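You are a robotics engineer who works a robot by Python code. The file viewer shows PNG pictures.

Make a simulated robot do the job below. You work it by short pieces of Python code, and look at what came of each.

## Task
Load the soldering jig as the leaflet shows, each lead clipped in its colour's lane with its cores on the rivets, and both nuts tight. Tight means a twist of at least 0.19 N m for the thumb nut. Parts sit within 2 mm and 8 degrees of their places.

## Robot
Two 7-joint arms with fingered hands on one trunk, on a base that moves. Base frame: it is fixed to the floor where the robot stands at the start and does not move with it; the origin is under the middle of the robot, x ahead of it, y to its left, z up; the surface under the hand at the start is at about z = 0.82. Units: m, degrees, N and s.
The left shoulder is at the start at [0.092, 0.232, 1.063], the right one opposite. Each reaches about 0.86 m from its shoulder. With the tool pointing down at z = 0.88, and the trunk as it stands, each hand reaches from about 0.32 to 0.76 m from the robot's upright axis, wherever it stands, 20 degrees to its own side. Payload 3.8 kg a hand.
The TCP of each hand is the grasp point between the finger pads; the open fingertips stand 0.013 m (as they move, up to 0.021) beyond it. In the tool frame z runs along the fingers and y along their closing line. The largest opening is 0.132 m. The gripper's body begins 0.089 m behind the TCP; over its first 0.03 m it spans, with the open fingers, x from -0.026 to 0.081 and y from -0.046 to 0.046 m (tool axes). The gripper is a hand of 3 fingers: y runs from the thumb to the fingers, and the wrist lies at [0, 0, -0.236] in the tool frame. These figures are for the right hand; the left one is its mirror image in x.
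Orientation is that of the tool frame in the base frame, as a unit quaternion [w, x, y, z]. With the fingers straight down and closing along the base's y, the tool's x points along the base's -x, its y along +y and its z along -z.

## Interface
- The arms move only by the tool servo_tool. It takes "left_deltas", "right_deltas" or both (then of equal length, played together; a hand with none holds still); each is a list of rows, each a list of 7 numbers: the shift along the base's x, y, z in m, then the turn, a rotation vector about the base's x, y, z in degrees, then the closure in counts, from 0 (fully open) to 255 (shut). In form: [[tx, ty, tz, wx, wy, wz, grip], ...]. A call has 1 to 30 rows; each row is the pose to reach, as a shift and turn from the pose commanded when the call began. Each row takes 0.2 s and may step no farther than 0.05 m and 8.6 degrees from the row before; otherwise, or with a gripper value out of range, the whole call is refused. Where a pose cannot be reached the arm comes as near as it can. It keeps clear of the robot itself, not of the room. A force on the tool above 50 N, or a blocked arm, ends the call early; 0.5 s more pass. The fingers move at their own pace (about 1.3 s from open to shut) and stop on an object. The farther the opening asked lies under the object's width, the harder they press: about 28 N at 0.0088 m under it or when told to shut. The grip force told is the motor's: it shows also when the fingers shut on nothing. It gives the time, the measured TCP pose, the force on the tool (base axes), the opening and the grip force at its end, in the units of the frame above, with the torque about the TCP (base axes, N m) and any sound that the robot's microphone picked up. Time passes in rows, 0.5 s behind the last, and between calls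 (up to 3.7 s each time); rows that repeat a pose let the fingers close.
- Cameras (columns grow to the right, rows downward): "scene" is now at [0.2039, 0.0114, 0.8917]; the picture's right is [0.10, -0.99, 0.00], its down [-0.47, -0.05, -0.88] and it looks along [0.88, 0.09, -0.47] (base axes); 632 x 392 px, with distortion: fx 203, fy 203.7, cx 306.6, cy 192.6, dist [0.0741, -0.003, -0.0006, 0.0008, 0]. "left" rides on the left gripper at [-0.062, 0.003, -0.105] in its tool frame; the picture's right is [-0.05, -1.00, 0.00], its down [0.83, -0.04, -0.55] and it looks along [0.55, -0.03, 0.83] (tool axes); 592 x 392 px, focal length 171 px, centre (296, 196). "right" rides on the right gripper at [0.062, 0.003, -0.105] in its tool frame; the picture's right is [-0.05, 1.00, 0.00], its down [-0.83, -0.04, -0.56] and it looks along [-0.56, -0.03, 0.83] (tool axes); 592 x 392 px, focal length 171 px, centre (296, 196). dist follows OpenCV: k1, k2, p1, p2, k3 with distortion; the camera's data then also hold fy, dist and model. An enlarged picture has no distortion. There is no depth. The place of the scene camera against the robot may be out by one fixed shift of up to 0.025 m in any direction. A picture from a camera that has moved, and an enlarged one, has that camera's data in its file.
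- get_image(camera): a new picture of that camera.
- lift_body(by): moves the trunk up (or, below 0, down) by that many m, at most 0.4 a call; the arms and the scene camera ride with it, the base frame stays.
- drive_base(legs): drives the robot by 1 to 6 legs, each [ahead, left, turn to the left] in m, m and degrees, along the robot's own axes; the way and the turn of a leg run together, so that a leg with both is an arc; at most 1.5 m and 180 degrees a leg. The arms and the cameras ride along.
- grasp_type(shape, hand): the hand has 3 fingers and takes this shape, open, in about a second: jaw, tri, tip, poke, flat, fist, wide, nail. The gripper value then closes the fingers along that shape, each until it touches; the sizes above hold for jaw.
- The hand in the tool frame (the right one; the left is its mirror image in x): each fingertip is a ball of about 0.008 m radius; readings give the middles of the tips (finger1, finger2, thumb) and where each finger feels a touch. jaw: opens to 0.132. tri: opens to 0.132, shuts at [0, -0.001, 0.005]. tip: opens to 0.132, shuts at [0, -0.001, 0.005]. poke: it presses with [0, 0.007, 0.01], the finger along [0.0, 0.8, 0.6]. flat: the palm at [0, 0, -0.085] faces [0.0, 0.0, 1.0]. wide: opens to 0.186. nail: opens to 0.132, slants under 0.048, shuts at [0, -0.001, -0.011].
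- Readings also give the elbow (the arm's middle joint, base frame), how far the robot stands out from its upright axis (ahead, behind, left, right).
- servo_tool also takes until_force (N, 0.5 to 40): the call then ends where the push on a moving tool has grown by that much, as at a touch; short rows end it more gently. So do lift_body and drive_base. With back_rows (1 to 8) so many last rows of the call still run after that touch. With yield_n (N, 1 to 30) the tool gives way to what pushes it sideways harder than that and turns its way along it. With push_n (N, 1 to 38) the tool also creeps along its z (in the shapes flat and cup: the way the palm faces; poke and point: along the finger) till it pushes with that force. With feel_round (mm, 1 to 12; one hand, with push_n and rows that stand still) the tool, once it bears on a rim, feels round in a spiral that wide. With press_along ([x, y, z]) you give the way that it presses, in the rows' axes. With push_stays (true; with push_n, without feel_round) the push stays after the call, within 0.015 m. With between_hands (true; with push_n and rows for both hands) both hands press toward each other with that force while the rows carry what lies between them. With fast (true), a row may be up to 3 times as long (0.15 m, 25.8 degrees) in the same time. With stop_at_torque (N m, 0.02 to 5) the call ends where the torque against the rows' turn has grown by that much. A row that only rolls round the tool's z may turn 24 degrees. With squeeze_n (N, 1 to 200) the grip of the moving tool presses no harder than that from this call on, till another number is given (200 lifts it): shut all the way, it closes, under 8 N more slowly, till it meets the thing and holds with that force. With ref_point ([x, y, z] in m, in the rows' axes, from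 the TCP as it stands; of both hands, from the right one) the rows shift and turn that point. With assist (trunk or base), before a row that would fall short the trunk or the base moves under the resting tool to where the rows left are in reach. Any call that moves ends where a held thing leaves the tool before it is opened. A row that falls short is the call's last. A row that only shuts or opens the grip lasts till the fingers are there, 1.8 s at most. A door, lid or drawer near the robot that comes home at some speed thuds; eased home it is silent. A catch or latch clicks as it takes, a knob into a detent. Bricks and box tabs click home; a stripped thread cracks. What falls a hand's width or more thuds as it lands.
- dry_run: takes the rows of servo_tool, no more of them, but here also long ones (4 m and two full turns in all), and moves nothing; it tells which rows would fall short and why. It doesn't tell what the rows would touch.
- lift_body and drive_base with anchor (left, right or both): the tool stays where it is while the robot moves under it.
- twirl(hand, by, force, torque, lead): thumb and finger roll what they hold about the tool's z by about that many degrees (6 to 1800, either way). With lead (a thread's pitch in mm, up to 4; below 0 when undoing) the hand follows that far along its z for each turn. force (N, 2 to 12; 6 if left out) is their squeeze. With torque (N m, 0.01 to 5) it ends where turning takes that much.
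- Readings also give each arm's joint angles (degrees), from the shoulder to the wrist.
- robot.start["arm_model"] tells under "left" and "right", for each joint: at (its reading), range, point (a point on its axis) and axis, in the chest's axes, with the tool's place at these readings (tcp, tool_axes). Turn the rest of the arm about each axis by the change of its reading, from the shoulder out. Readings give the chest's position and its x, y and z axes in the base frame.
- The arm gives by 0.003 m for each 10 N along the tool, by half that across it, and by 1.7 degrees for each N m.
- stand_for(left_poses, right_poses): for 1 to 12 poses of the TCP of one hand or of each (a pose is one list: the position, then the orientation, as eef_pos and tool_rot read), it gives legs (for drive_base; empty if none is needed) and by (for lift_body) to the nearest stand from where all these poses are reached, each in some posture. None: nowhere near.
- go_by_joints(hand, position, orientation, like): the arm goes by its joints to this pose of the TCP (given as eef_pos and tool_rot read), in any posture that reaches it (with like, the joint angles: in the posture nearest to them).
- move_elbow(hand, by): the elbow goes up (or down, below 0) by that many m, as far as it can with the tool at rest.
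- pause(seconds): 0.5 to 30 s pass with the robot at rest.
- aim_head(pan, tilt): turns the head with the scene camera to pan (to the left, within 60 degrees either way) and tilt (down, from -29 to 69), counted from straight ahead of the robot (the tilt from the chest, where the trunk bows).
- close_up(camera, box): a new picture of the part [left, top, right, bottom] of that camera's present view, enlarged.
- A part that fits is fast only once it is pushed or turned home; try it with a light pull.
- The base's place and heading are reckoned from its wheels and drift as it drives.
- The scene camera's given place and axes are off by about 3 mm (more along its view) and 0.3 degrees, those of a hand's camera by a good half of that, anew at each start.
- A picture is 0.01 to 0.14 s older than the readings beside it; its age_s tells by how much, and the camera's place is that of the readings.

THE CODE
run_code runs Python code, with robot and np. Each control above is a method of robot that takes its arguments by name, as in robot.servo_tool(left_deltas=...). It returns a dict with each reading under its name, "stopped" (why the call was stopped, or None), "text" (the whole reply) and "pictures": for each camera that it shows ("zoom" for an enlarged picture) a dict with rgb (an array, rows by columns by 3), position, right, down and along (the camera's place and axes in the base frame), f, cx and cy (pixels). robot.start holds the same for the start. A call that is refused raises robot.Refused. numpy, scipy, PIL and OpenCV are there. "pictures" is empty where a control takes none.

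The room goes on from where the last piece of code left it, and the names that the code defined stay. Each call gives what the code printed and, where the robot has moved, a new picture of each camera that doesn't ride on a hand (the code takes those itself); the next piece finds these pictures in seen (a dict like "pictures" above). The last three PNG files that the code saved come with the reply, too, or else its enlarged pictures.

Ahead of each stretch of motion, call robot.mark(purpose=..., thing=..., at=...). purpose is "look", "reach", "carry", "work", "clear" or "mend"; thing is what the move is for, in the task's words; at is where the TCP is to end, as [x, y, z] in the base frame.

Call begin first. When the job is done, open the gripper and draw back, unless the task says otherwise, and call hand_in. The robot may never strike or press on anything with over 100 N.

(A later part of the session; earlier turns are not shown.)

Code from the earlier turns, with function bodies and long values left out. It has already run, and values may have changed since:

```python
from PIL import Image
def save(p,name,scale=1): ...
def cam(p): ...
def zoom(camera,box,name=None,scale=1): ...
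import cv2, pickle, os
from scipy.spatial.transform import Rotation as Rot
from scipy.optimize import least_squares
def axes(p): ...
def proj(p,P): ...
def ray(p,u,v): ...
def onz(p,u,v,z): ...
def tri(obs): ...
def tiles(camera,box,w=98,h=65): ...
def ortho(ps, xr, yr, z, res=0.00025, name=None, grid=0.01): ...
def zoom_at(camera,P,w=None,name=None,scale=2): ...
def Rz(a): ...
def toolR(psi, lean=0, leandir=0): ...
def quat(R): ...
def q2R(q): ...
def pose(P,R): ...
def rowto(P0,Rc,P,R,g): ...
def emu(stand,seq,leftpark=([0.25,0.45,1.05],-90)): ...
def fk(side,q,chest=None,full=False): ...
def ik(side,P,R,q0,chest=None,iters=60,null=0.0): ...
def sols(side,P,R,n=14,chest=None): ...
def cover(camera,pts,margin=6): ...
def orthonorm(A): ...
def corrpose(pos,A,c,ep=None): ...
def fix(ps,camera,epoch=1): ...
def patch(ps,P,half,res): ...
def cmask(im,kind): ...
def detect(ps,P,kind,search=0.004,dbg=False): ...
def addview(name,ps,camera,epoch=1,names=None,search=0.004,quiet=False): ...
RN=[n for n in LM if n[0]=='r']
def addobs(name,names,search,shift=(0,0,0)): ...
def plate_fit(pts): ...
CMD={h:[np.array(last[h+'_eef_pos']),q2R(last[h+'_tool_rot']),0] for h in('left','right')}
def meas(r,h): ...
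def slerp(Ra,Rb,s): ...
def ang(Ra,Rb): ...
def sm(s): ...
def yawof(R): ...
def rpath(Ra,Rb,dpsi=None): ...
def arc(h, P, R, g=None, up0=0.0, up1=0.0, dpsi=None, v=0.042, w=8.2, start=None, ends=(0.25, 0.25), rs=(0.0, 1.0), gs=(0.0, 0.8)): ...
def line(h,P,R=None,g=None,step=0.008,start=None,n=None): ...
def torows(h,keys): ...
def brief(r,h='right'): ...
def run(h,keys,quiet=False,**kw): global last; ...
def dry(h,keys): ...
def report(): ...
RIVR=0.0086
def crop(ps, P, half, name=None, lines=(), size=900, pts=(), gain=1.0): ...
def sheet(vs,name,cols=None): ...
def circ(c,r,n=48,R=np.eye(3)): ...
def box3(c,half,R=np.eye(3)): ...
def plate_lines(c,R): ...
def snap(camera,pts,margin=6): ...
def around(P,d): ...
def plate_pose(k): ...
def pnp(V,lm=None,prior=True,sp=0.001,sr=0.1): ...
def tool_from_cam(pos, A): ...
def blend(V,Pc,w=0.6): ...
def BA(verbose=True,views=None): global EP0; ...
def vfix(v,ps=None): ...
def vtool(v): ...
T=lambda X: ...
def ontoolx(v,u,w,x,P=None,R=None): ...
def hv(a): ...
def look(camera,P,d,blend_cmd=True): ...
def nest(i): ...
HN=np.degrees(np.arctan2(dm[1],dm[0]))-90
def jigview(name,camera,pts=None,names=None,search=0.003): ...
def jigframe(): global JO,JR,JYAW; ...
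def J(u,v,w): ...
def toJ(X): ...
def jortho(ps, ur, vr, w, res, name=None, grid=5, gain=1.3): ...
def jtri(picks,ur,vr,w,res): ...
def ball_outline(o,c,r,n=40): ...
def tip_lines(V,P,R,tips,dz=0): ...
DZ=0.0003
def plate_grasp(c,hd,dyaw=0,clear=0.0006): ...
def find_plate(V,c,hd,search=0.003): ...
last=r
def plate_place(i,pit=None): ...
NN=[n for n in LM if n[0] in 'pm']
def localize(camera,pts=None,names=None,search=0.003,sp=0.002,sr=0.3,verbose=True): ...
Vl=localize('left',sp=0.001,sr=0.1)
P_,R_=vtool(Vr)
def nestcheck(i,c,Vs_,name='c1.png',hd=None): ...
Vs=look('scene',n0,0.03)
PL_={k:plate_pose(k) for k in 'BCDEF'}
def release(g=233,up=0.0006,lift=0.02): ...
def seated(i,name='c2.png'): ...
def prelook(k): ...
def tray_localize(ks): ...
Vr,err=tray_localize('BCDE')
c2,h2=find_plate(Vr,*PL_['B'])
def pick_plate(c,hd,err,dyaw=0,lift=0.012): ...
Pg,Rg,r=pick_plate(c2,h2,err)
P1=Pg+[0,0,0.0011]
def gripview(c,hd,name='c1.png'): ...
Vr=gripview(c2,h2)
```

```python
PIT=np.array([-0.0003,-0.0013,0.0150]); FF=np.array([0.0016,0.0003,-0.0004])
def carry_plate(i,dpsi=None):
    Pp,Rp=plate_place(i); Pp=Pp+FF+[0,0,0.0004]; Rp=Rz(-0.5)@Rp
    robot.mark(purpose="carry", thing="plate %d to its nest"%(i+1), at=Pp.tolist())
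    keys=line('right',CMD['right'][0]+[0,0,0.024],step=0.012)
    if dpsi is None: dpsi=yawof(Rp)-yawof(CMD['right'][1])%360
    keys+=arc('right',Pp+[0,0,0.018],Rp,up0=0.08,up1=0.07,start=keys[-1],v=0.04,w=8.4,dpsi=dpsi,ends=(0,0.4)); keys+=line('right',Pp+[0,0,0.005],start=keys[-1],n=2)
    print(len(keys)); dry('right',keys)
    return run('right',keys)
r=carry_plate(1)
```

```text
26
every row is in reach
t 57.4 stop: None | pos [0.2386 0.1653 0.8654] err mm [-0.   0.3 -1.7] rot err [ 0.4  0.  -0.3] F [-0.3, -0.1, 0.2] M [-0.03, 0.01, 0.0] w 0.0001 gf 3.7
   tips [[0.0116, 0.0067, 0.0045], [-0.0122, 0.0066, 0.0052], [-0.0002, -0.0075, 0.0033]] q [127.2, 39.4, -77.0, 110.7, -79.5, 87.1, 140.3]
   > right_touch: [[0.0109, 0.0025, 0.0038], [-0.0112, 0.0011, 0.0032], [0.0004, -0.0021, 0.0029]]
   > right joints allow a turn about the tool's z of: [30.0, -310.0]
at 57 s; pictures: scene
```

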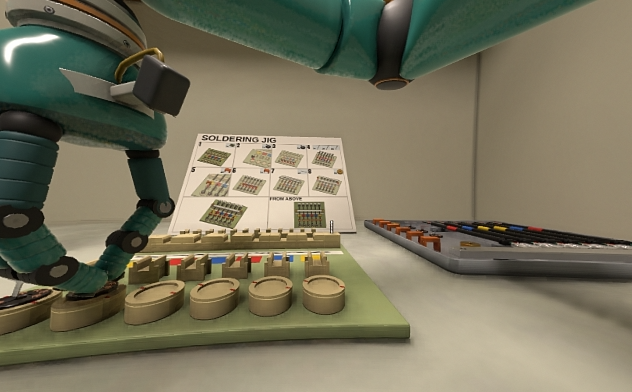

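```python
def hover_measure(i):
    global Vr,Vs,Vl,P_,R_
    n=nest(i); free=[m for m in NN if m[0]=='p' or int(m[1])!=i or m[2]=='b']
    Vr=localize('right',sp=0.0007,sr=0.06,names=free); Vs=localize('scene',sp=0.001,sr=0.1,names=[m for m in NN if m[0]=='m']); Vl['ps']=look('left',n,0.03)['ps']
    P_,R_=vtool(Vr); print('tool-cmd',np.round((P_-CMD['right'][0])*1e3,2),'yaw',round(yawof(R_)-90-HN,2))
    X=P_+R_@(PIT+[0.0080,-0.0032,-0.0004])
    a_=detect(vfix(Vr),X,'rivet',0.003); 
    if a_ is None: print('no rivet'); nestcheck(i,P_+R_@PIT,(Vr,Vs,Vl)); return None
    b_=detect(vfix(Vs),a_,'rivet',0.003)
    X0=a_
    if b_ is not None:
        fa,fb=vfix(Vr)[0],vfix(Vs)[0]; X1,e=tri([(fa,*proj(fa,a_)),(fb,*proj(fb,b_))]); print('two-view',np.round((X1-a_)*1e3,2),np.round(np.array(e)*1e3,2))
    c=X0-RIVR*hv(yawof(R_)-90+0.8-68)-[0,0,0.0004]
    print('plate-nest',np.round((c-n)*1e3,2),'in tool',np.round((c-P_)@R_*1e3,2))
    nestcheck(i,c,(Vr,Vs,Vl)); return c
cH=hover_measure(1)
```

```text
right 9 of 9 med 0.06 [ 0.7  -1.34 -0.1 ] [-0.04  0.02  0.11]
scene 9 of 9 med 0.02 [ 0.02 -0.05  0.06] [-0.   -0.01  0.02]
tool-cmd [-1.27 -1.39 -1.06] yaw -0.87
two-view [ 0.11  0.27 -0.57] [0.03 0.03]
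plate-nest [-0.38 -1.07  4.79] in tool [ 1.000e-02 -6.300e-01  1.505e+01]
at 57 s; pictures: c1.png
```

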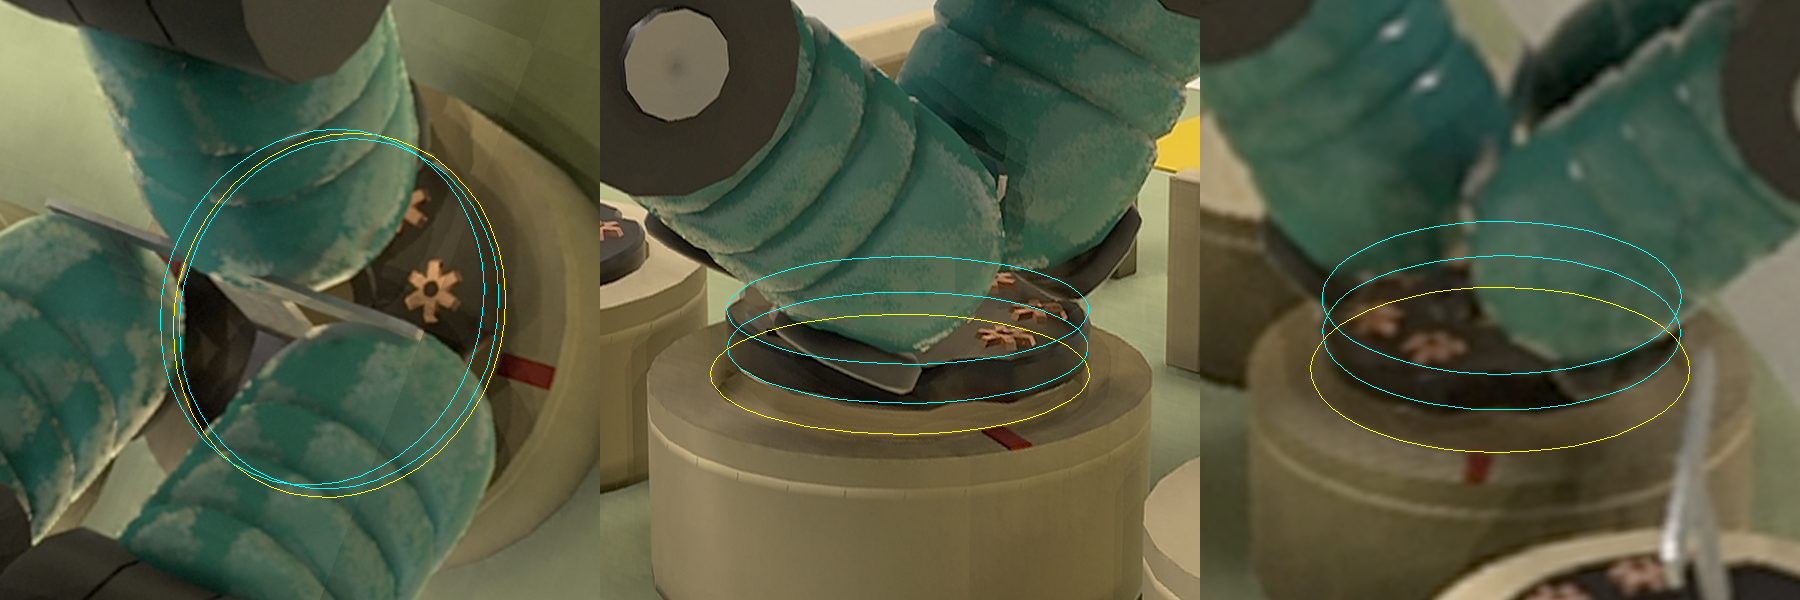

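```python
def lower_plate(off,dyaw=0):
    Pc,Rc,_=CMD['right']; Rc=Rz(dyaw)@Rc
    P2=Pc+[-off[0],-off[1],-max(0,off[2]-0.0036)]
    keys=[(P2,Rc,255)]; keys+=line('right',np.r_[P2[:2],Pc[2]-off[2]+0.0008],start=keys[-1],n=2)
    return run('right',keys,until_force=2.5)
r=lower_plate(np.array([-0.27,-0.8,4.2])*1e-3)
```

```text
t 58.3 stop: None | pos [0.238  0.1648 0.8631] err mm [-0.9 -1.  -0.6] rot err [ 0.4  0.  -0.2] F [-0.6, 0.9, 0.7] M [0.02, -0.01, -0.01] w 0.0001 gf 4.2
   tips [[0.0116, 0.0067, 0.0045], [-0.0122, 0.0066, 0.0052], [-0.0002, -0.0075, 0.0033]] q [127.0, 39.2, -77.2, 110.5, -79.7, 86.9, 140.2]
   > right_touch: [[0.0107, 0.0029, 0.0043], [-0.0111, 0.0007, 0.003], [-0.0001, -0.0013, 0.0025]]
   > right joints allow a turn about the tool's z of: [30.0, -310.0]
at 58 s; pictures: scene
```

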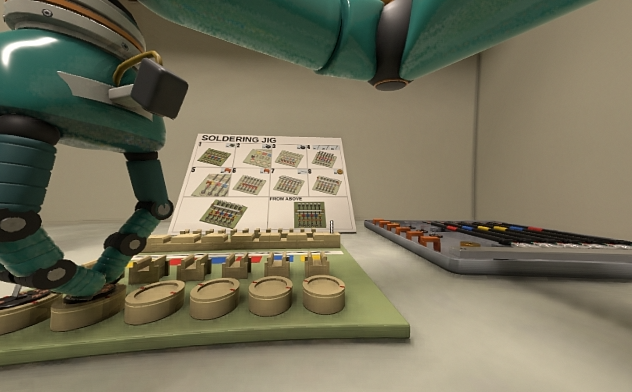

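```python
def downcheck(i):
    n=nest(i); Vs['ps']=look('scene',n,0.03)['ps']; Vl['ps']=look('left',n,0.03)['ps']
    V2=look('scene',n,0.03)
    nestcheck(i,n+[0,0,0.001],(V2,Vl))
downcheck(1)
```

```text
at 58 s; pictures: c1.png
```

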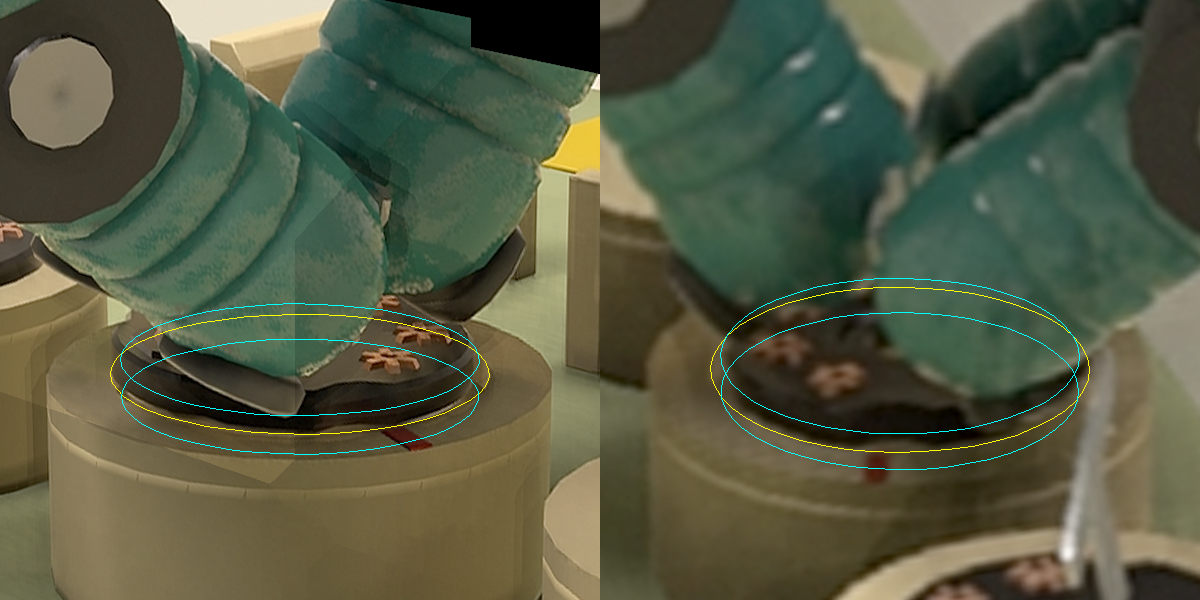

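```python
r=run('right',line('right',CMD['right'][0]-[0,0,0.002],n=2),until_force=2.5)
```

```text
t 59.1 stop: None | pos [0.2373 0.1647 0.862 ] err mm [-1.6 -1.1  0.3] rot err [ 0.5 -0.1 -0.3] F [-0.1, 0.1, 0.4] M [0.01, -0.05, 0.0] w 0.0001 gf 4.0
   tips [[0.0116, 0.0067, 0.0045], [-0.0122, 0.0066, 0.0052], [-0.0002, -0.0075, 0.0033]] q [126.9, 39.1, -77.3, 110.6, -80.0, 86.8, 140.3]
   > right_touch: [[0.0101, 0.0018, 0.0042], [-0.0103, 0.0005, 0.0023], [0.0, -0.0028, 0.0063]]
   > right joints allow a turn about the tool's z of: [30.0, -310.0]
at 59 s; pictures: scene
```

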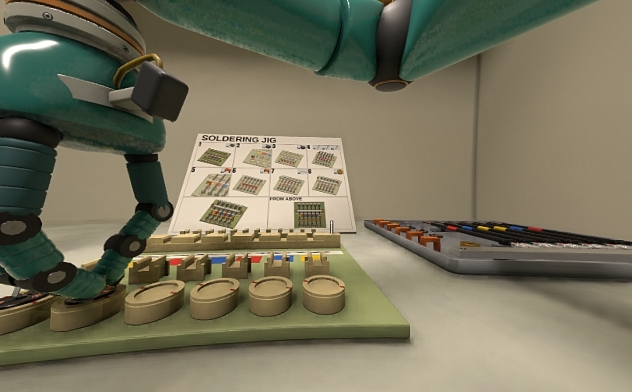

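```python
downcheck(1)
for k in 'BCDEF': PL_[k][0][2]=0.8282-0.001
for dy in (0,4,8):
    Pg,Rg=plate_grasp(*PL_['C'],dy); keys=arc('right',Pg+[0,0,0.026],Rg,up0=0.09,up1=0.09,w=8.4); keys+=line('right',Pg,start=keys[-1],n=2); print(dy,len(keys)); dry('right',keys)
```

```text
0 19
every row is in reach
4 18
every row is in reach
8 18
every row is in reach
at 59 s; pictures: scene, c1.png
```

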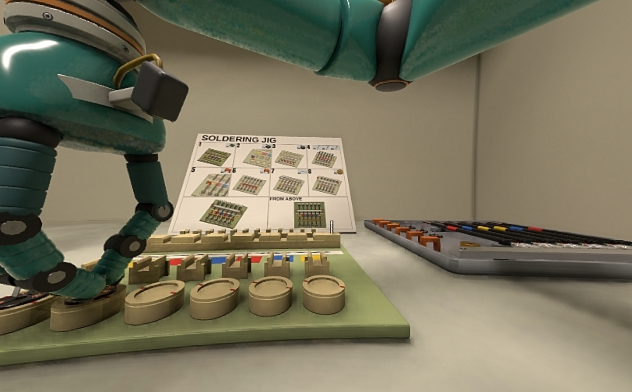

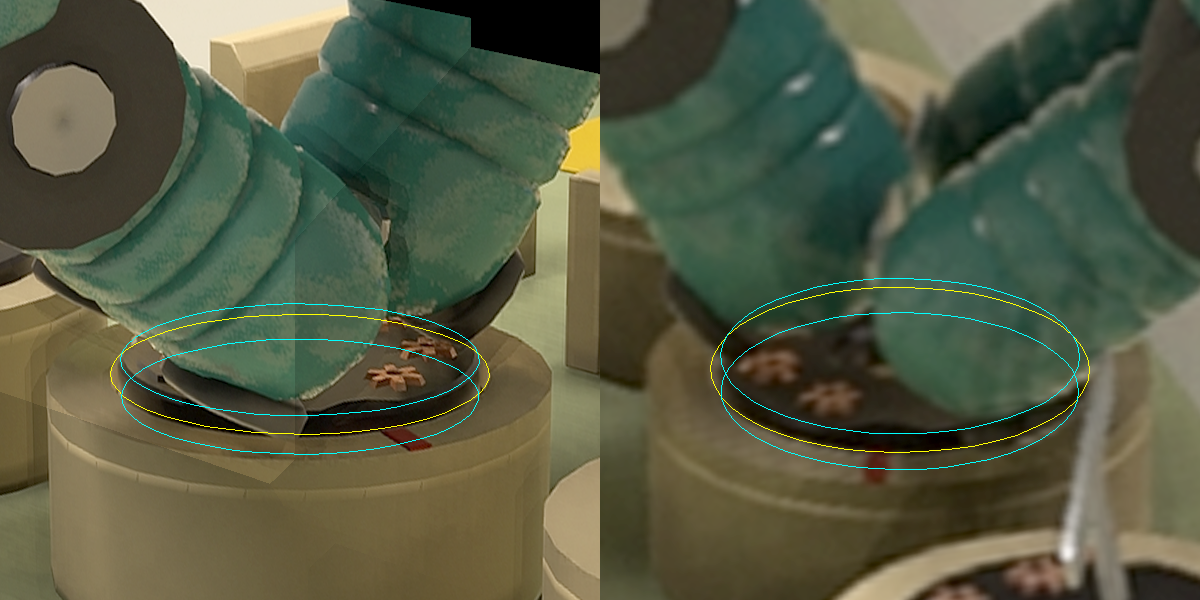

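```python
def plate_grasp(c,hd,dyaw=0,clear=0.0018):
    R=toolR(hd+90+dyaw); return c+hv(hd)*(-0.0003)+[0,0,0.0143+clear+DZ],R
def next_plate(k,num,dyaw=0,dpsi=None):
    Pg,Rg=plate_grasp(*PL_[k],dyaw)
    keys=release(up=0.0003)
    robot.mark(purpose="clear", thing="plate %d"%(num-1), at=keys[-1][0].tolist())
    r=run('right',keys,quiet=True)
    robot.mark(purpose="reach", thing="plate %d"%num, at=Pg.tolist())
    if dpsi is None: dpsi=yawof(Rg)%360-yawof(CMD['right'][1])
    keys=arc('right',Pg+[0,0,0.03],Rg,up0=0.07,up1=0.08,dpsi=dpsi,w=8.4,ends=(0.5,0.5)); keys+=line('right',Pg+[0,0,0.024],start=keys[-1],n=1); print(len(keys))
    return run('right',keys)
r=next_plate('C',3,2,dpsi=PL_['C'][1]+92-yawof(CMD['right'][1]))
```

```text
17
t 65.0 stop: None | pos [ 0.5176 -0.2732  0.8674] err mm [-1.1 -0.2 -0.2] rot err [-0.2 -0.1 -0. ] F [0.7, 0.1, -0.3] M [-0.03, -0.01, 0.0] w 0.0104 gf 0.0
   tips [[0.0122, 0.0131, 0.0056], [-0.0122, 0.0125, 0.0053], [0.0006, -0.015, 0.0032]] q [129.5, 99.5, -104.1, 90.5, -74.3, 82.6, 172.3]
   > right joints allow a turn about the tool's z of: [0.0, -340.0]
at 65 s; pictures: scene
```

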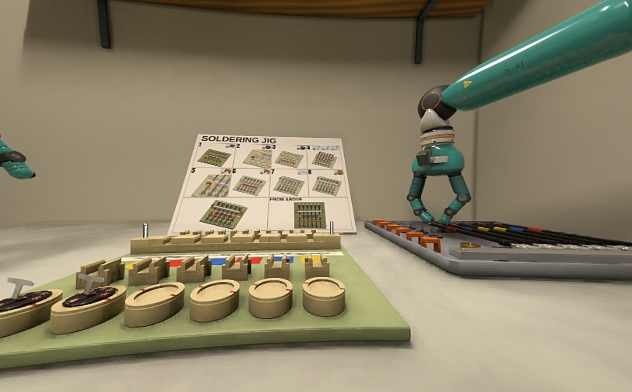

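```python
def seated(i,name='c2.png'):
    n=nest(i); Vs=look('scene',n,0.03); Vl=localize('left',sp=0.001,sr=0.1,verbose=False)
    sheet([crop(vfix(V),n+[0,0,0.005],0.022,lines=plate_lines(n+[0,0,0.001],Rz(HN))[::2],size=600,gain=1.4) for V in (Vs,Vl)],name)
def prelook(k,ks):
    c,hd=PL_[k]; Vr,err=tray_localize(ks); Vs=look('scene',c+[0,0,0.015],0.03)
    P_,R_=vtool(Vr); print('yaw err',round(yawof(R_)-yawof(CMD['right'][1]),2))
    c2,h2=find_plate(Vr,c,hd)
    Vr['ps']=Vr['ps']+look('right',c+[0,0,0.008],0.025)['ps']
    sheet([crop(vfix(V),c+[0,0,0.015],0.035,lines=plate_lines(cc,Rz(h2))+tip_lines(V,P_,R_,last['right_fingertips']),size=700,gain=1.4) for V,cc in ((Vr,c2),(Vs,c))],'c1.png')
    return c2,h2,err
seated(1); c2,h2,err=prelook('C','CDEF')
```

```text
right 7 of 7 med 0.05 [-0.48 -0.66 -0.78] [ 0.01 -0.   -0.  ]
tool-cmd [-1.24  0.4   0.42]
yaw err -0.07
rivets [0, 1, 2, 3] res 0.04 shift [ 0.05 -0.06  0.02]
at 65 s; pictures: c2.png, c1.png
```

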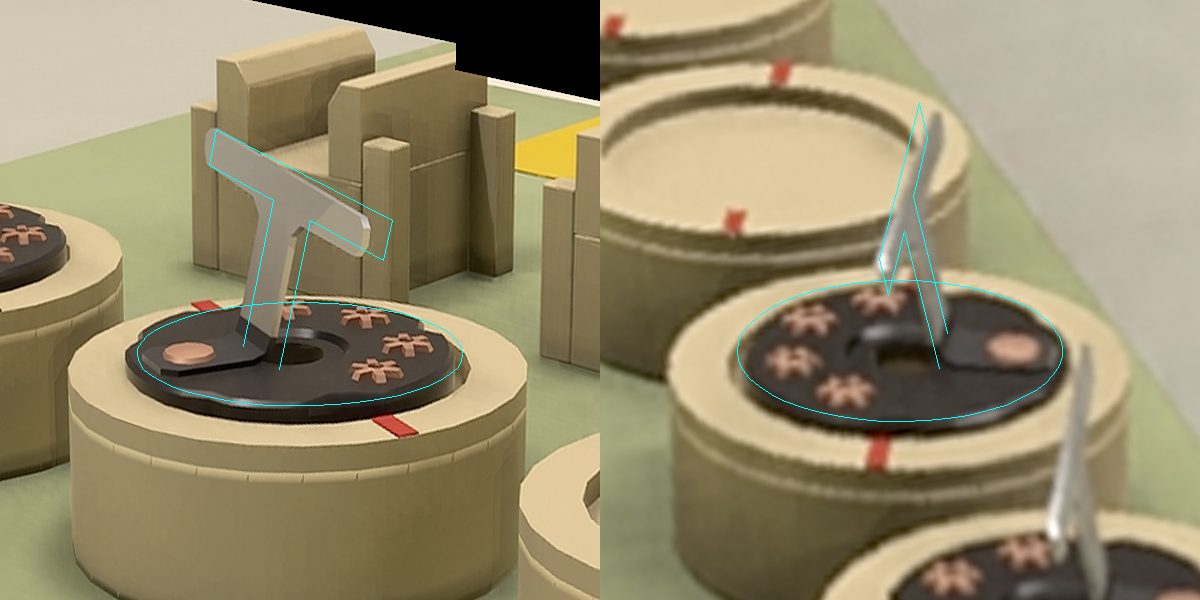

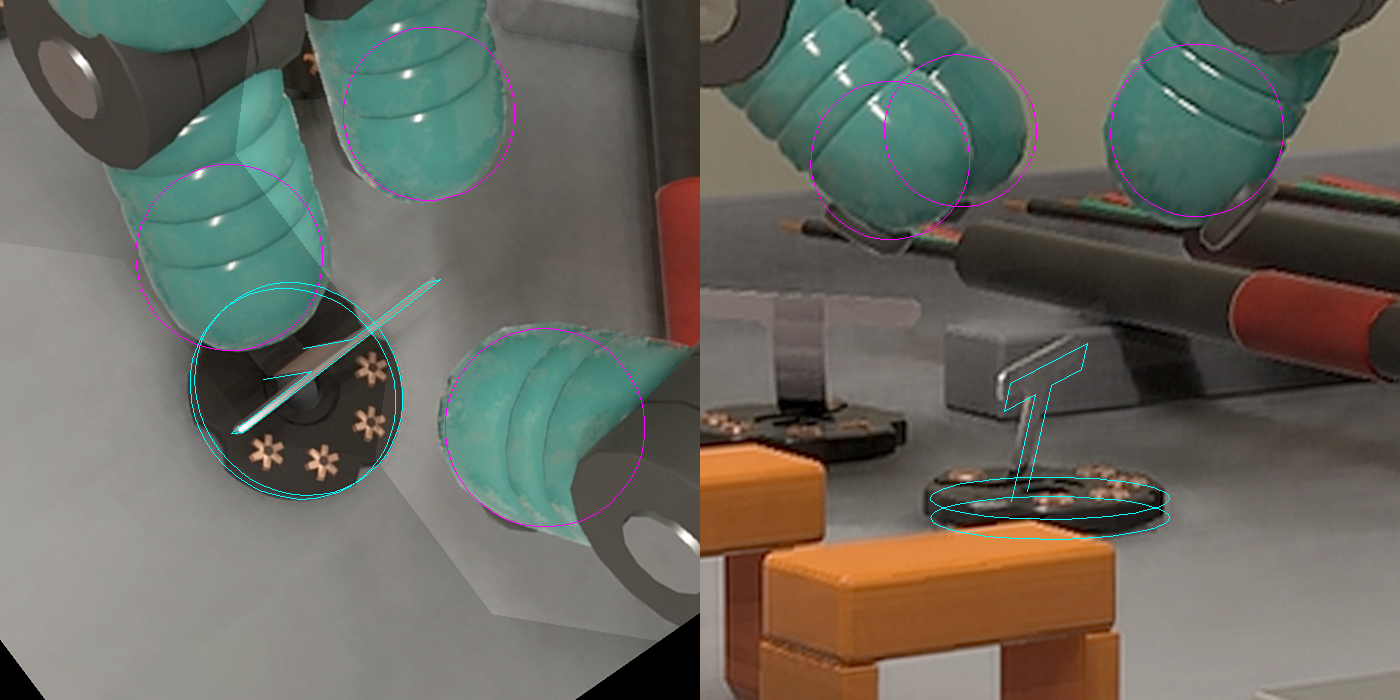

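```python
def pick_plate(c,hd,err,dyaw=0):
    Pg,Rg=plate_grasp(c,hd,dyaw); Pg=Pg-err
    keys=line('right',Pg+[0,0,0.014],Rg,n=1); keys+=line('right',Pg,Rg,start=keys[-1],n=3)
    keys+=[(Pg,Rg,255)]*3
    r=run('right',keys,squeeze_n=4)
    return Pg,Rg,r
Pg,Rg,r=pick_plate(c2,h2,err,2.5)
Vr=gripview(c2,h2)
```

```text
t 67.3 stop: None | pos [ 0.5176 -0.2723  0.8432] err mm [-2.4  1.2  0. ] rot err [-0.2 -0.1 -0.5] F [0.1, 0.1, 0.3] M [0.0, -0.01, 0.02] w 0.0 gf 4.3
   tips [[0.012, 0.007, 0.0062], [-0.0122, 0.0067, 0.0062], [-0.0003, -0.0087, 0.005]] q [126.5, 98.8, -104.7, 90.9, -74.6, 78.9, 172.4]
   > left_mean force: [0.05, -0.02, -0.24]
   > right_mean force: [-0.06, -0.23, 0.19]
   > right_touch: [[0.0109, 0.0017, 0.0064], [-0.0125, 0.0025, 0.0042], [-0.0001, -0.0022, 0.0039]]
   > right joints allow a turn about the tool's z of: [0.0, -340.0]
at 67 s; pictures: scene, c1.png
```

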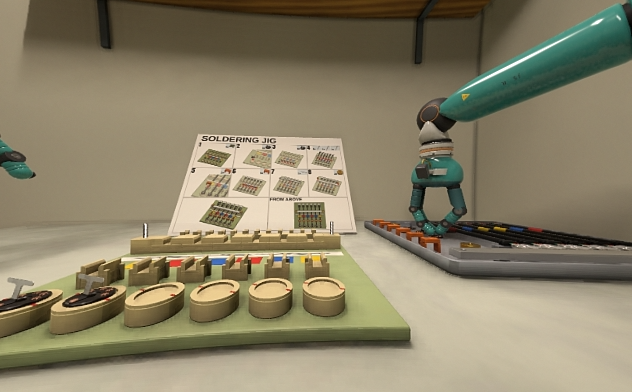

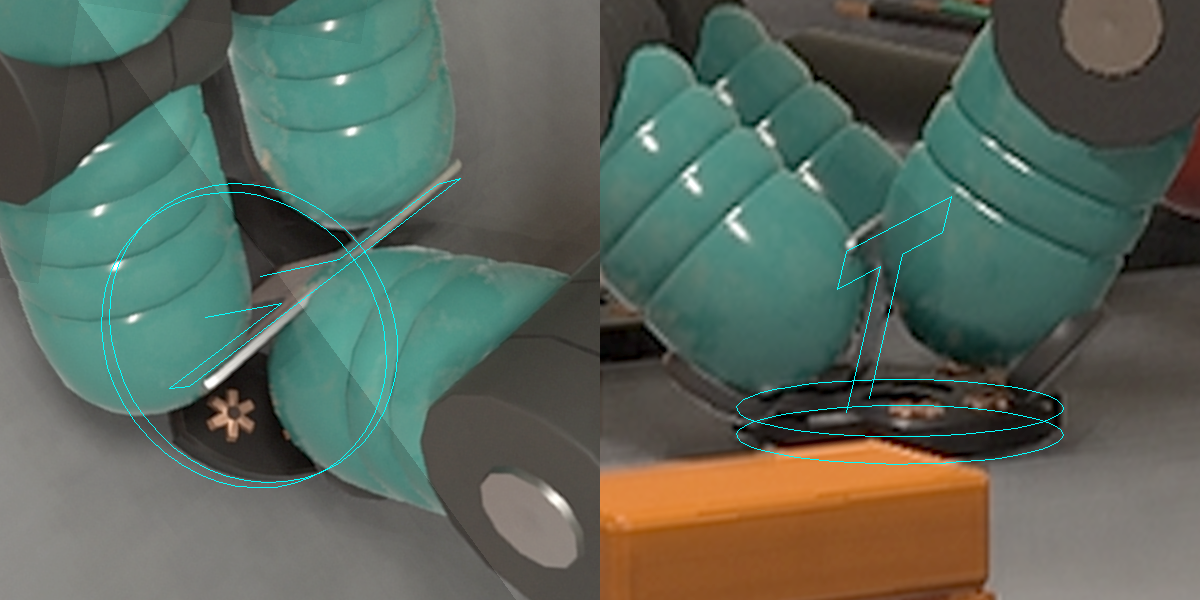

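```python
robot.mark(purpose="carry", thing="plate 3 to its nest", at=(plate_place(2)[0]).tolist())
r=run('right',line('right',CMD['right'][0]+[0,0,0.006],n=2))
def inhand(name='c1.png',half=0.022):
    # the held thing seen in the tool frame (tool x up in the picture)
    P_=CMD['right'][0]; V=look('right',P_+CMD['right'][1]@[0,0,0.008],half); P_,R_=vtool(V)
    ps=[dict(p,position=(p['position']-P_)@R_*[1,-1,-1],right=p['right']@R_*[1,-1,-1],down=p['down']@R_*[1,-1,-1],along=p['along']@R_*[1,-1,-1]) for p in vfix(V)]
    return ps
def inhand_plate(name='c1.png'):
    ps=inhand()
    ims=[]
    for z in (-0.0008,-0.0146):
        ortho(ps,(-0.02,0.02),(-0.02,0.02),z,0.00007,'tmp.png',0.002); im=Image.open('tmp.png').copy(); ims.append(im.point(lambda v:255*(v/255)**0.75))
    Vs=look('scene',CMD['right'][0]-[0,0,0.008],0.025); ims.append(crop(vfix(Vs),CMD['right'][0]-[0,0,0.008],0.022,size=ims[0].size[0],gain=1.4)['im'])
    sheet(ims,name); os.remove('tmp.png')
inhand_plate()
```

```text
t 68.0 stop: None | pos [ 0.5205 -0.2735  0.8497] err mm [ 0.5 -0.   0.5] rot err [-0.2 -0.1 -0.5] F [-0.4, 0.6, -0.6] M [0.01, -0.02, -0.02] w 0.0 gf 3.9
   tips [[0.012, 0.007, 0.0062], [-0.0122, 0.0067, 0.0062], [-0.0003, -0.0087, 0.005]] q [126.9, 99.0, -104.2, 90.6, -74.5, 79.9, 172.3]
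   > right_touch: [[0.011, 0.0016, 0.0061], [-0.0121, 0.0011, 0.0044], [-0.0007, -0.0023, 0.004]]
   > right joints allow a turn about the tool's z of: [0.0, -340.0]
at 68 s; pictures: scene, c1.png
```

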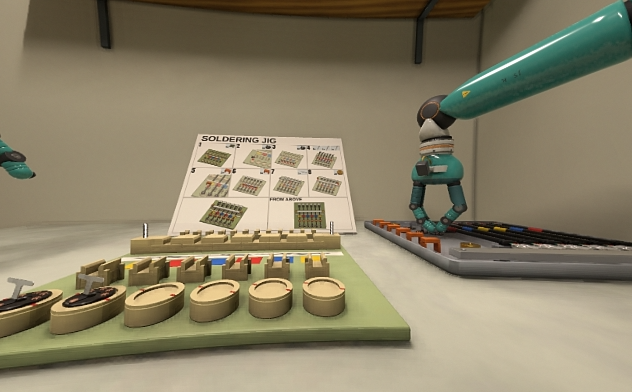

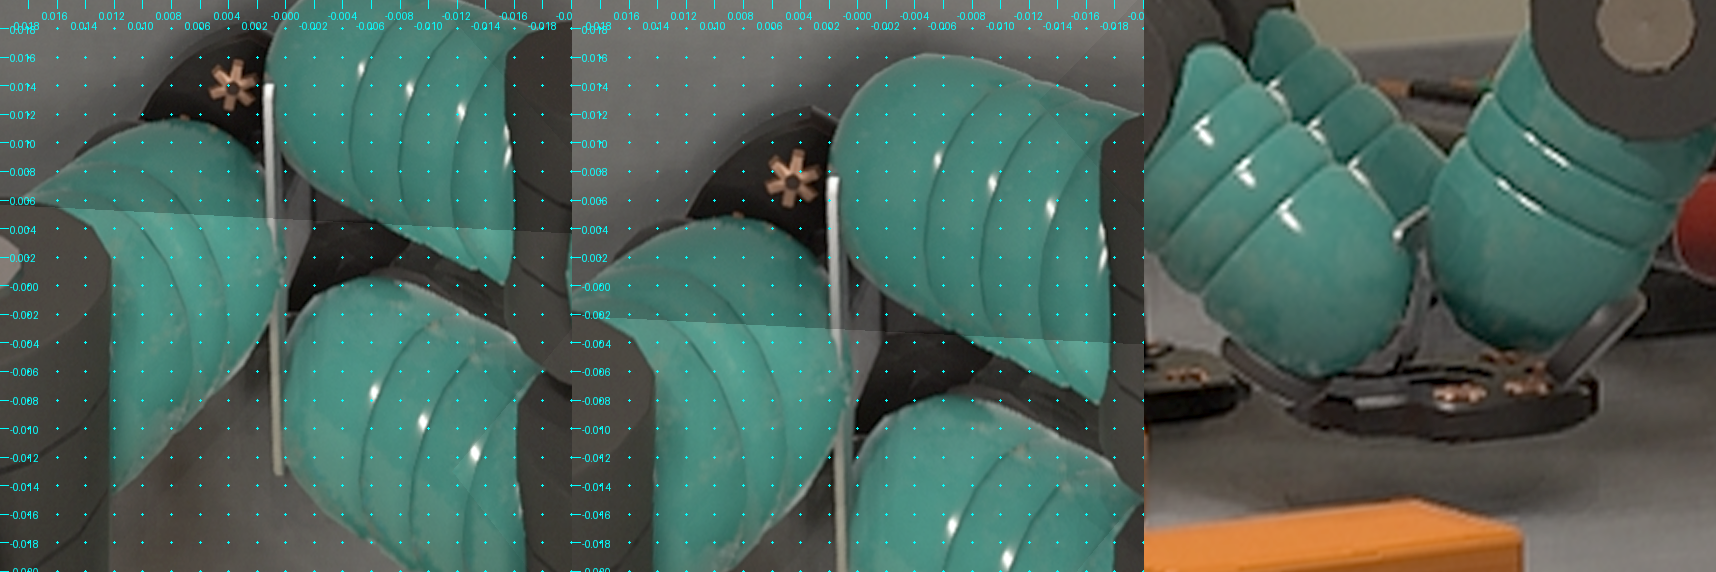

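```python
FF=np.array([0.0012,0.0008,0.0])
def carry_plate(i,dpsi=None,lift=0.024,dyaw=-0.5):
    Pp,Rp=plate_place(i); Pp=Pp+FF+[0,0,0.0004]; Rp=Rz(dyaw)@Rp
    robot.mark(purpose="carry", thing="plate %d to its nest"%(i+1), at=Pp.tolist())
    keys=line('right',CMD['right'][0]+[0,0,lift],step=0.012)
    if dpsi is None: dpsi=yawof(Rp)-yawof(CMD['right'][1])%360
    keys+=arc('right',Pp+[0,0,0.018],Rp,up0=0.08,up1=0.07,start=keys[-1],v=0.04,w=8.4,dpsi=dpsi,ends=(0,0.4)); keys+=line('right',Pp+[0,0,0.005],start=keys[-1],n=2)
    print(len(keys))
    return run('right',keys)
r=carry_plate(2,dpsi=HN+89-yawof(CMD['right'][1]),lift=0.018,dyaw=-1.0)
```

```text
19
t 72.2 stop: None | pos [0.2395 0.1235 0.8686] err mm [ 0.2 -0.1  1.1] rot err [ 0.3  0.  -0.5] F [-0.3, 0.1, -0.8] M [0.0, 0.0, 0.01] w 0.0 gf 3.8
   tips [[0.0116, 0.0062, 0.007], [-0.0122, 0.0067, 0.0062], [-0.0003, -0.0087, 0.005]] q [137.0, 47.5, -88.9, 118.5, -73.3, 76.3, 139.1]
   > right_touch: [[0.0092, 0.0018, 0.0068], [-0.0108, 0.0018, 0.0061], [-0.0008, -0.0029, 0.0053]]
   > right joints allow a turn about the tool's z of: [50.0, -310.0]
at 72 s; pictures: scene
```

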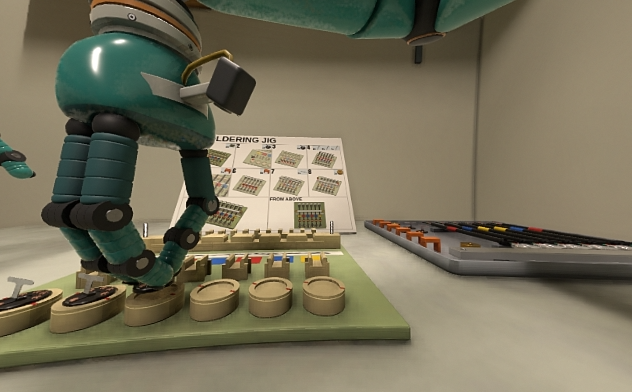

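```python
def t_heading(V,P_,R_):
    # bright top edge of the T in the hand camera, in the tool frame
    ps=[dict(p,position=(p['position']-P_)@R_*[1,-1,-1],right=p['right']@R_*[1,-1,-1],down=p['down']@R_*[1,-1,-1],along=p['along']@R_*[1,-1,-1]) for p in vfix(V)]
    im=ortho(ps,(-0.016,0.016),(-0.004,0.006),-0.0008,0.00005).astype(float)
    s=cv2.GaussianBlur(im[...,0]-0.6*np.abs(im[...,1]-im[...,0]),(0,0),2); xs=0.016-np.arange(s.shape[0])*0.00005; ys=0.006-s.argmax(1)*0.00005
    m=(np.abs(xs)>0.004)&(np.abs(xs)<0.0115); x,y=xs[m],ys[m]
    f=least_squares(lambda q:(q[0]+q[1]*x*1e3-y*1e3),[np.median(y)*1e3,0],loss='cauchy',f_scale=0.1)
    return np.degrees(np.arctan(f.x[1])),f.x[0],np.median(np.abs(f.fun))
def hover_measure(i):
    global Vr,Vs,Vl,P_,R_
    n=nest(i); free=[m for m in NN if m[0]=='p' or int(m[1])!=i or m[2]=='b']
    Vr=localize('right',sp=0.0007,sr=0.06,names=free); Vs=localize('scene',sp=0.001,sr=0.1,names=[m for m in NN if m[0]=='m']); Vl=localize('left',sp=0.001,sr=0.1,verbose=False)
    P_,R_=vtool(Vr); th=t_heading(Vr,P_,R_); hd=yawof(R_)-90+th[0]
    print('tool-cmd',np.round((P_-CMD['right'][0])*1e3,2),'T in hand',np.round(th,2),'heading off',round(hd-HN,2))
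    X=P_+R_@(PIT+[0.0080,-0.0032,-0.0004])
    X0=detect(vfix(Vr),X,'rivet',0.003)
    if X0 is None: print('no rivet'); nestcheck(i,P_+R_@PIT,(Vr,Vs,Vl)); return None,None
    b_=detect(vfix(Vs),X0,'rivet',0.003)
    if b_ is not None:
        fa,fb=vfix(Vr)[0],vfix(Vs)[0]; X1,e=tri([(fa,*proj(fa,X0)),(fb,*proj(fb,b_))]); print('two-view',np.round((X1-X0)*1e3,2),np.round(np.array(e)*1e3,2))
        if e[0]<0.0002: X0=X1
    c=X0-RIVR*hv(hd-68)-[0,0,0.0004]
    print('plate-nest',np.round((c-n)*1e3,2),'in tool',np.round((c-P_)@R_*1e3,2))
    nestcheck(i,c,(Vr,Vs,Vl)); return c-n,HN-hd
off,dyaw=hover_measure(2)
```

```text
right 7 of 7 med 0.06 [ 0.03 -0.93 -0.88] [ 0.02  0.03 -0.04]
scene 8 of 8 med 0.06 [-0.27  0.01  0.2 ] [-0.    0.06 -0.04]
tool-cmd [-0.33 -0.6   1.16] T in hand [-12.78   3.6    1.37] heading off -14.27
plate-nest [3.68 2.69 7.43] in tool [-3.64 -3.   15.03]
at 72 s; pictures: c1.png
```

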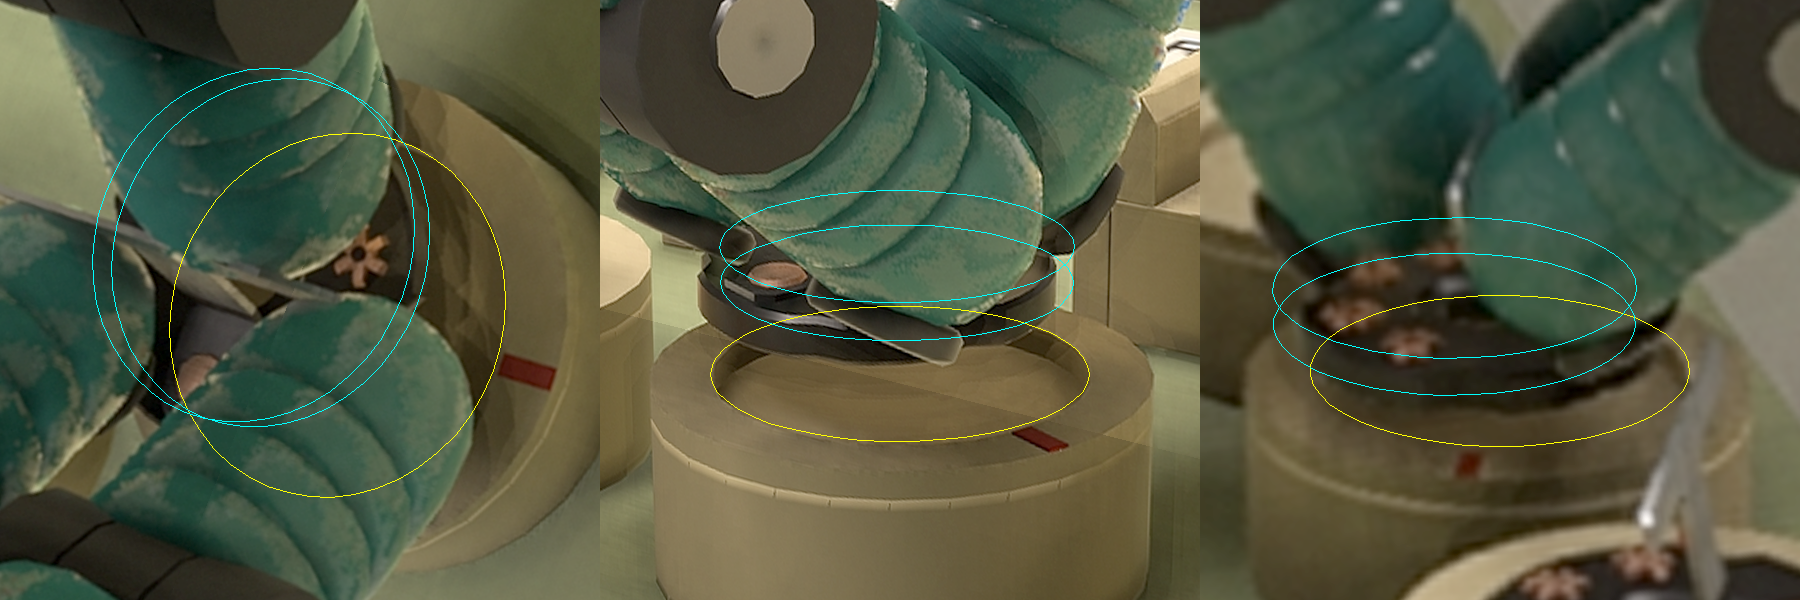

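```python
n=nest(2); va,vb,vc=[crop(vfix(V),n+[0,0,0.005],0.02,size=600) for V in (Vr,Vs,Vl)]
def platefit(obs,c0,hd0,extra=()):
    # obs: (view, key, u, v); key 0..3 stars, 4 single rivet, 'Tn'/'Tf' top corners of the T
    M={j:np.r_[RIVR*hv(a)[:2],0.0004] for j,a in enumerate((-68,-25,25,68))}; M[4]=np.array([-0.0083,0,0.0011]); M['Tn']=np.array([0,-0.0135,0.0135]); M['Tf']=np.array([0,0.0135,0.0135])
    def f(x):
        R=Rz(x[3])@Rot.from_rotvec([x[4],x[5],0],degrees=True).as_matrix()
        return np.r_[np.concatenate([np.cross(x[:3]*1e-3+R@M[k]-v['position'],ray(v,u,w))*1e3/(0.15 if k in range(5) else 0.3) for v,k,u,w in obs]),x[4:]/3]
    s=least_squares(f,[*(c0*1e3),hd0,0,0]); print('res',np.round(np.linalg.norm(s.fun[:-2].reshape(-1,3),axis=1),1)); return s.x
x=platefit([(va,0,360,258),(vb,4,176,276),(vc,3,210,342),(vc,2,143,310),(vc,1,170,268),(vc,0,243,250),(va,'Tn',335,298)],n+[0,0,0.006],HN)
print(np.round(x[:3]-n*1e3,2),round(x[3]-HN,2),np.round(x[4:],1))
e1=onz(va,0,195,x[2]*1e-3+0.0135); e2=onz(va,335,298,x[2]*1e-3+0.0135); d=e1-e2; print('T heading off',np.degrees(np.arctan2(d[1],d[0]))-90-HN)
Rpl=Rz(x[3])@Rot.from_rotvec([x[4],x[5],0],degrees=True).as_matrix()
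sheet([crop(vfix(V),n+[0,0,0.005],0.02,lines=plate_lines(x[:3]*1e-3,Rpl)+[(circ(n,0.0127),(255,255,0))],size=600,gain=1.6) for V in (Vr,Vs,Vl)],'c1.png')
```

```text
res [2.7 0.5 1.7 2.7 0.5 2.1 0.7]
[2.44 3.32 6.18] -1.75 [ 0.4 -2.1]
T heading off -0.22923438941829488
at 72 s; pictures: c1.png
```

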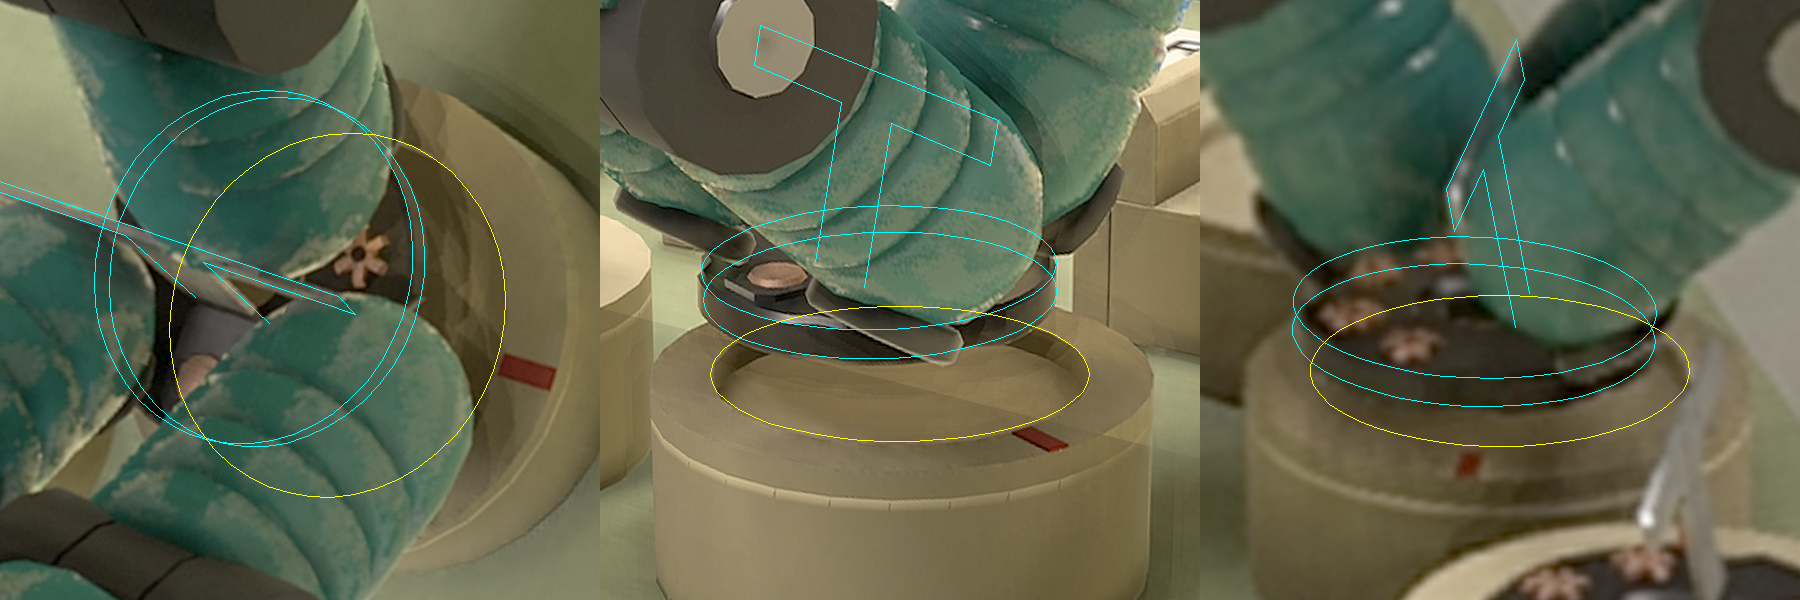

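```python
def lower_plate(off,dyaw=0):
    Pc,Rc,_=CMD['right']; Rc=Rz(dyaw)@Rc
    P2=Pc+[-off[0],-off[1],-max(0,off[2]-0.0048)]
    keys=[(P2,Rc,255)]; keys+=line('right',np.r_[P2[:2],Pc[2]-off[2]-0.0002],start=keys[-1],n=4)
    return run('right',keys,until_force=2.0)
r=lower_plate(np.array([2.25,3.1,6.2])*1e-3,0.7)
```

```text
t 73.9 stop: stopped in row 5 (right hand): the force on the tool changed by as much as was asked; the commanded pose now lies on the row's line, as far along as the tool got | pos [0.237  0.1204 0.8634] err mm [0. 0. 0.] rot err [0. 0. 0.] F [0.8, 0.2, -0.8] M [0.0, -0.04, 0.03] w 0.0 gf 4.5
   tips [[0.0116, 0.0062, 0.007], [-0.0122, 0.0067, 0.0062], [-0.0003, -0.0087, 0.005]] q [137.4, 47.7, -90.0, 119.7, -73.6, 75.2, 139.0]
   > right_touch: [[0.0088, 0.0011, 0.0042], [-0.0113, 0.0021, 0.0065], [-0.0009, -0.0042, 0.0061]]
   > right joints allow a turn about the tool's z of: [50.0, -310.0]
   > stopped in row 5 (right hand): the force on the tool changed by as much as was asked; the commanded pose now lies on the row's line, as far along as the tool got
at 74 s; pictures: scene
```

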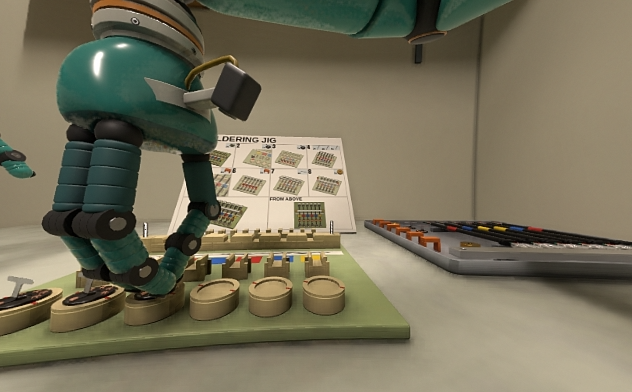

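```python
def downcheck(i):
    n=nest(i); Vl['ps']=look('left',n,0.03)['ps']
    nestcheck(i,n+[0,0,0.001],(localize('right',sp=0.0007,sr=0.06,verbose=False),look('scene',n,0.03),Vl))
downcheck(2)
```

```text
at 74 s; pictures: c1.png
```

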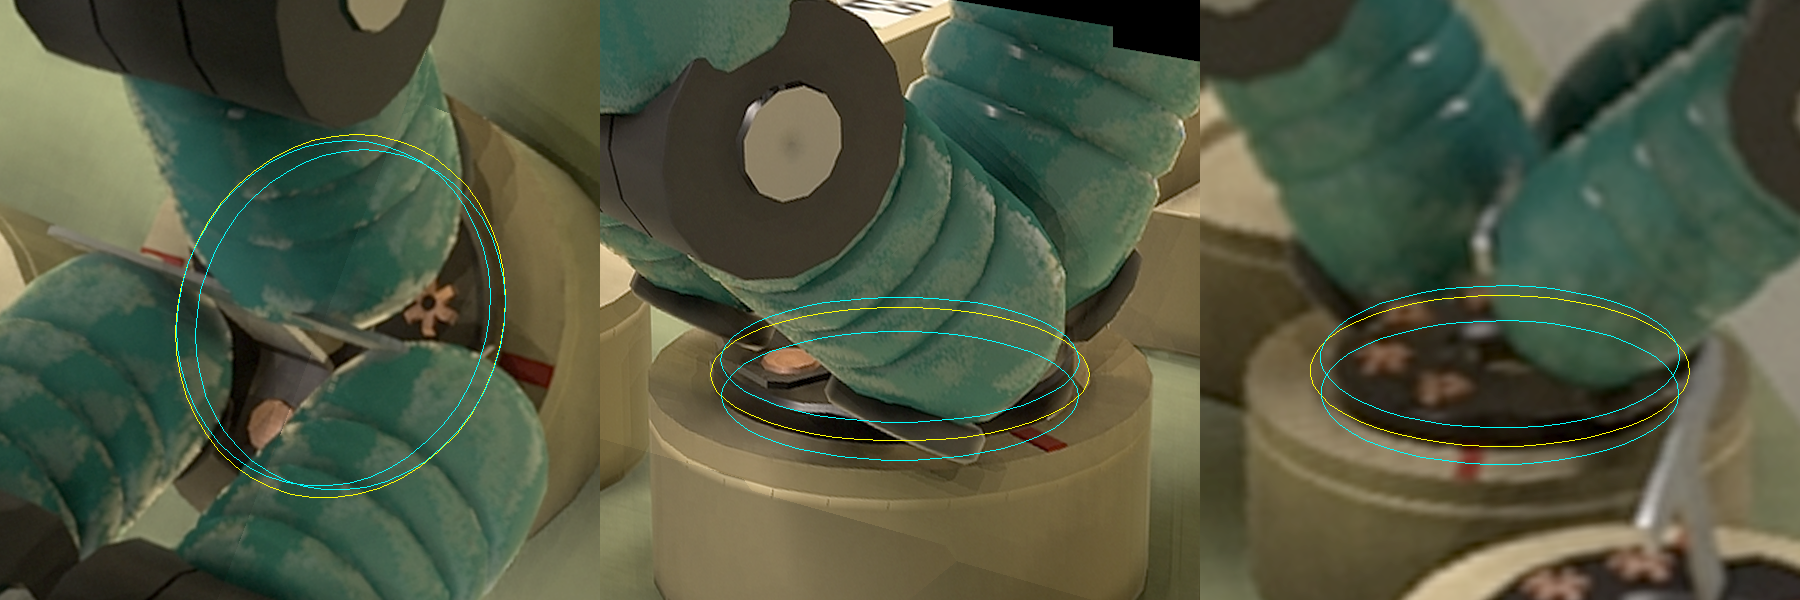

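```python
def run(h,keys,quiet=False,**kw):
    global last
    import re
    while keys:
        part,keys=keys[:30],keys[30:]
        r=robot.servo_tool(**{h+'_deltas':torows(h,part)},**kw); last=r
        if r['stopped'] and "on the row's line" in str(r['stopped']):
            k=int(re.search(r'row (\d+)',r['stopped']).group(1))-1
            P=meas(r,h)[0]; pts=[CMD[h][0]]+[q[0] for q in part]; a,b=pts[k],pts[k+1]; d=b-a
            s=np.clip((P-a)@d/max(d@d,1e-12),-1,1); CMD[h]=[a+s*d,part[k][1],part[k][2]]; break
        if r['stopped'] or 'push_n' in kw or 'yield_n' in kw:
            CMD[h]=[*meas(r,h),part[-1][2]]
            if r['stopped']: break
        else: CMD[h]=list(part[-1])
    if not quiet: brief(r,h)
    return r
Pp,Rp=plate_place(2); CMD['right']=[np.r_[(Pp+FF)[:2]-[0.00225,0.0031],0.8626],Rz(-0.3)@Rp,255]
r=next_plate('D',4)
```

```text
28
t 81.7 stop: None | pos [ 0.5663 -0.2325  0.8689] err mm [ 0.3 -0.2  1.3] rot err [-0.1  0.2 -0.5] F [-0.6, 0.1, -0.5] M [-0.01, -0.05, -0.01] w 0.0108 gf 0.0
   tips [[0.0115, 0.0141, 0.0047], [-0.0111, 0.0138, 0.0065], [-0.0003, -0.0148, 0.0057]] q [109.3, 87.8, -75.9, 76.9, -79.7, 90.7, -150.3]
   > right joints allow a turn about the tool's z of: [320.0, -20.0]
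at 82 s; pictures: scene
```

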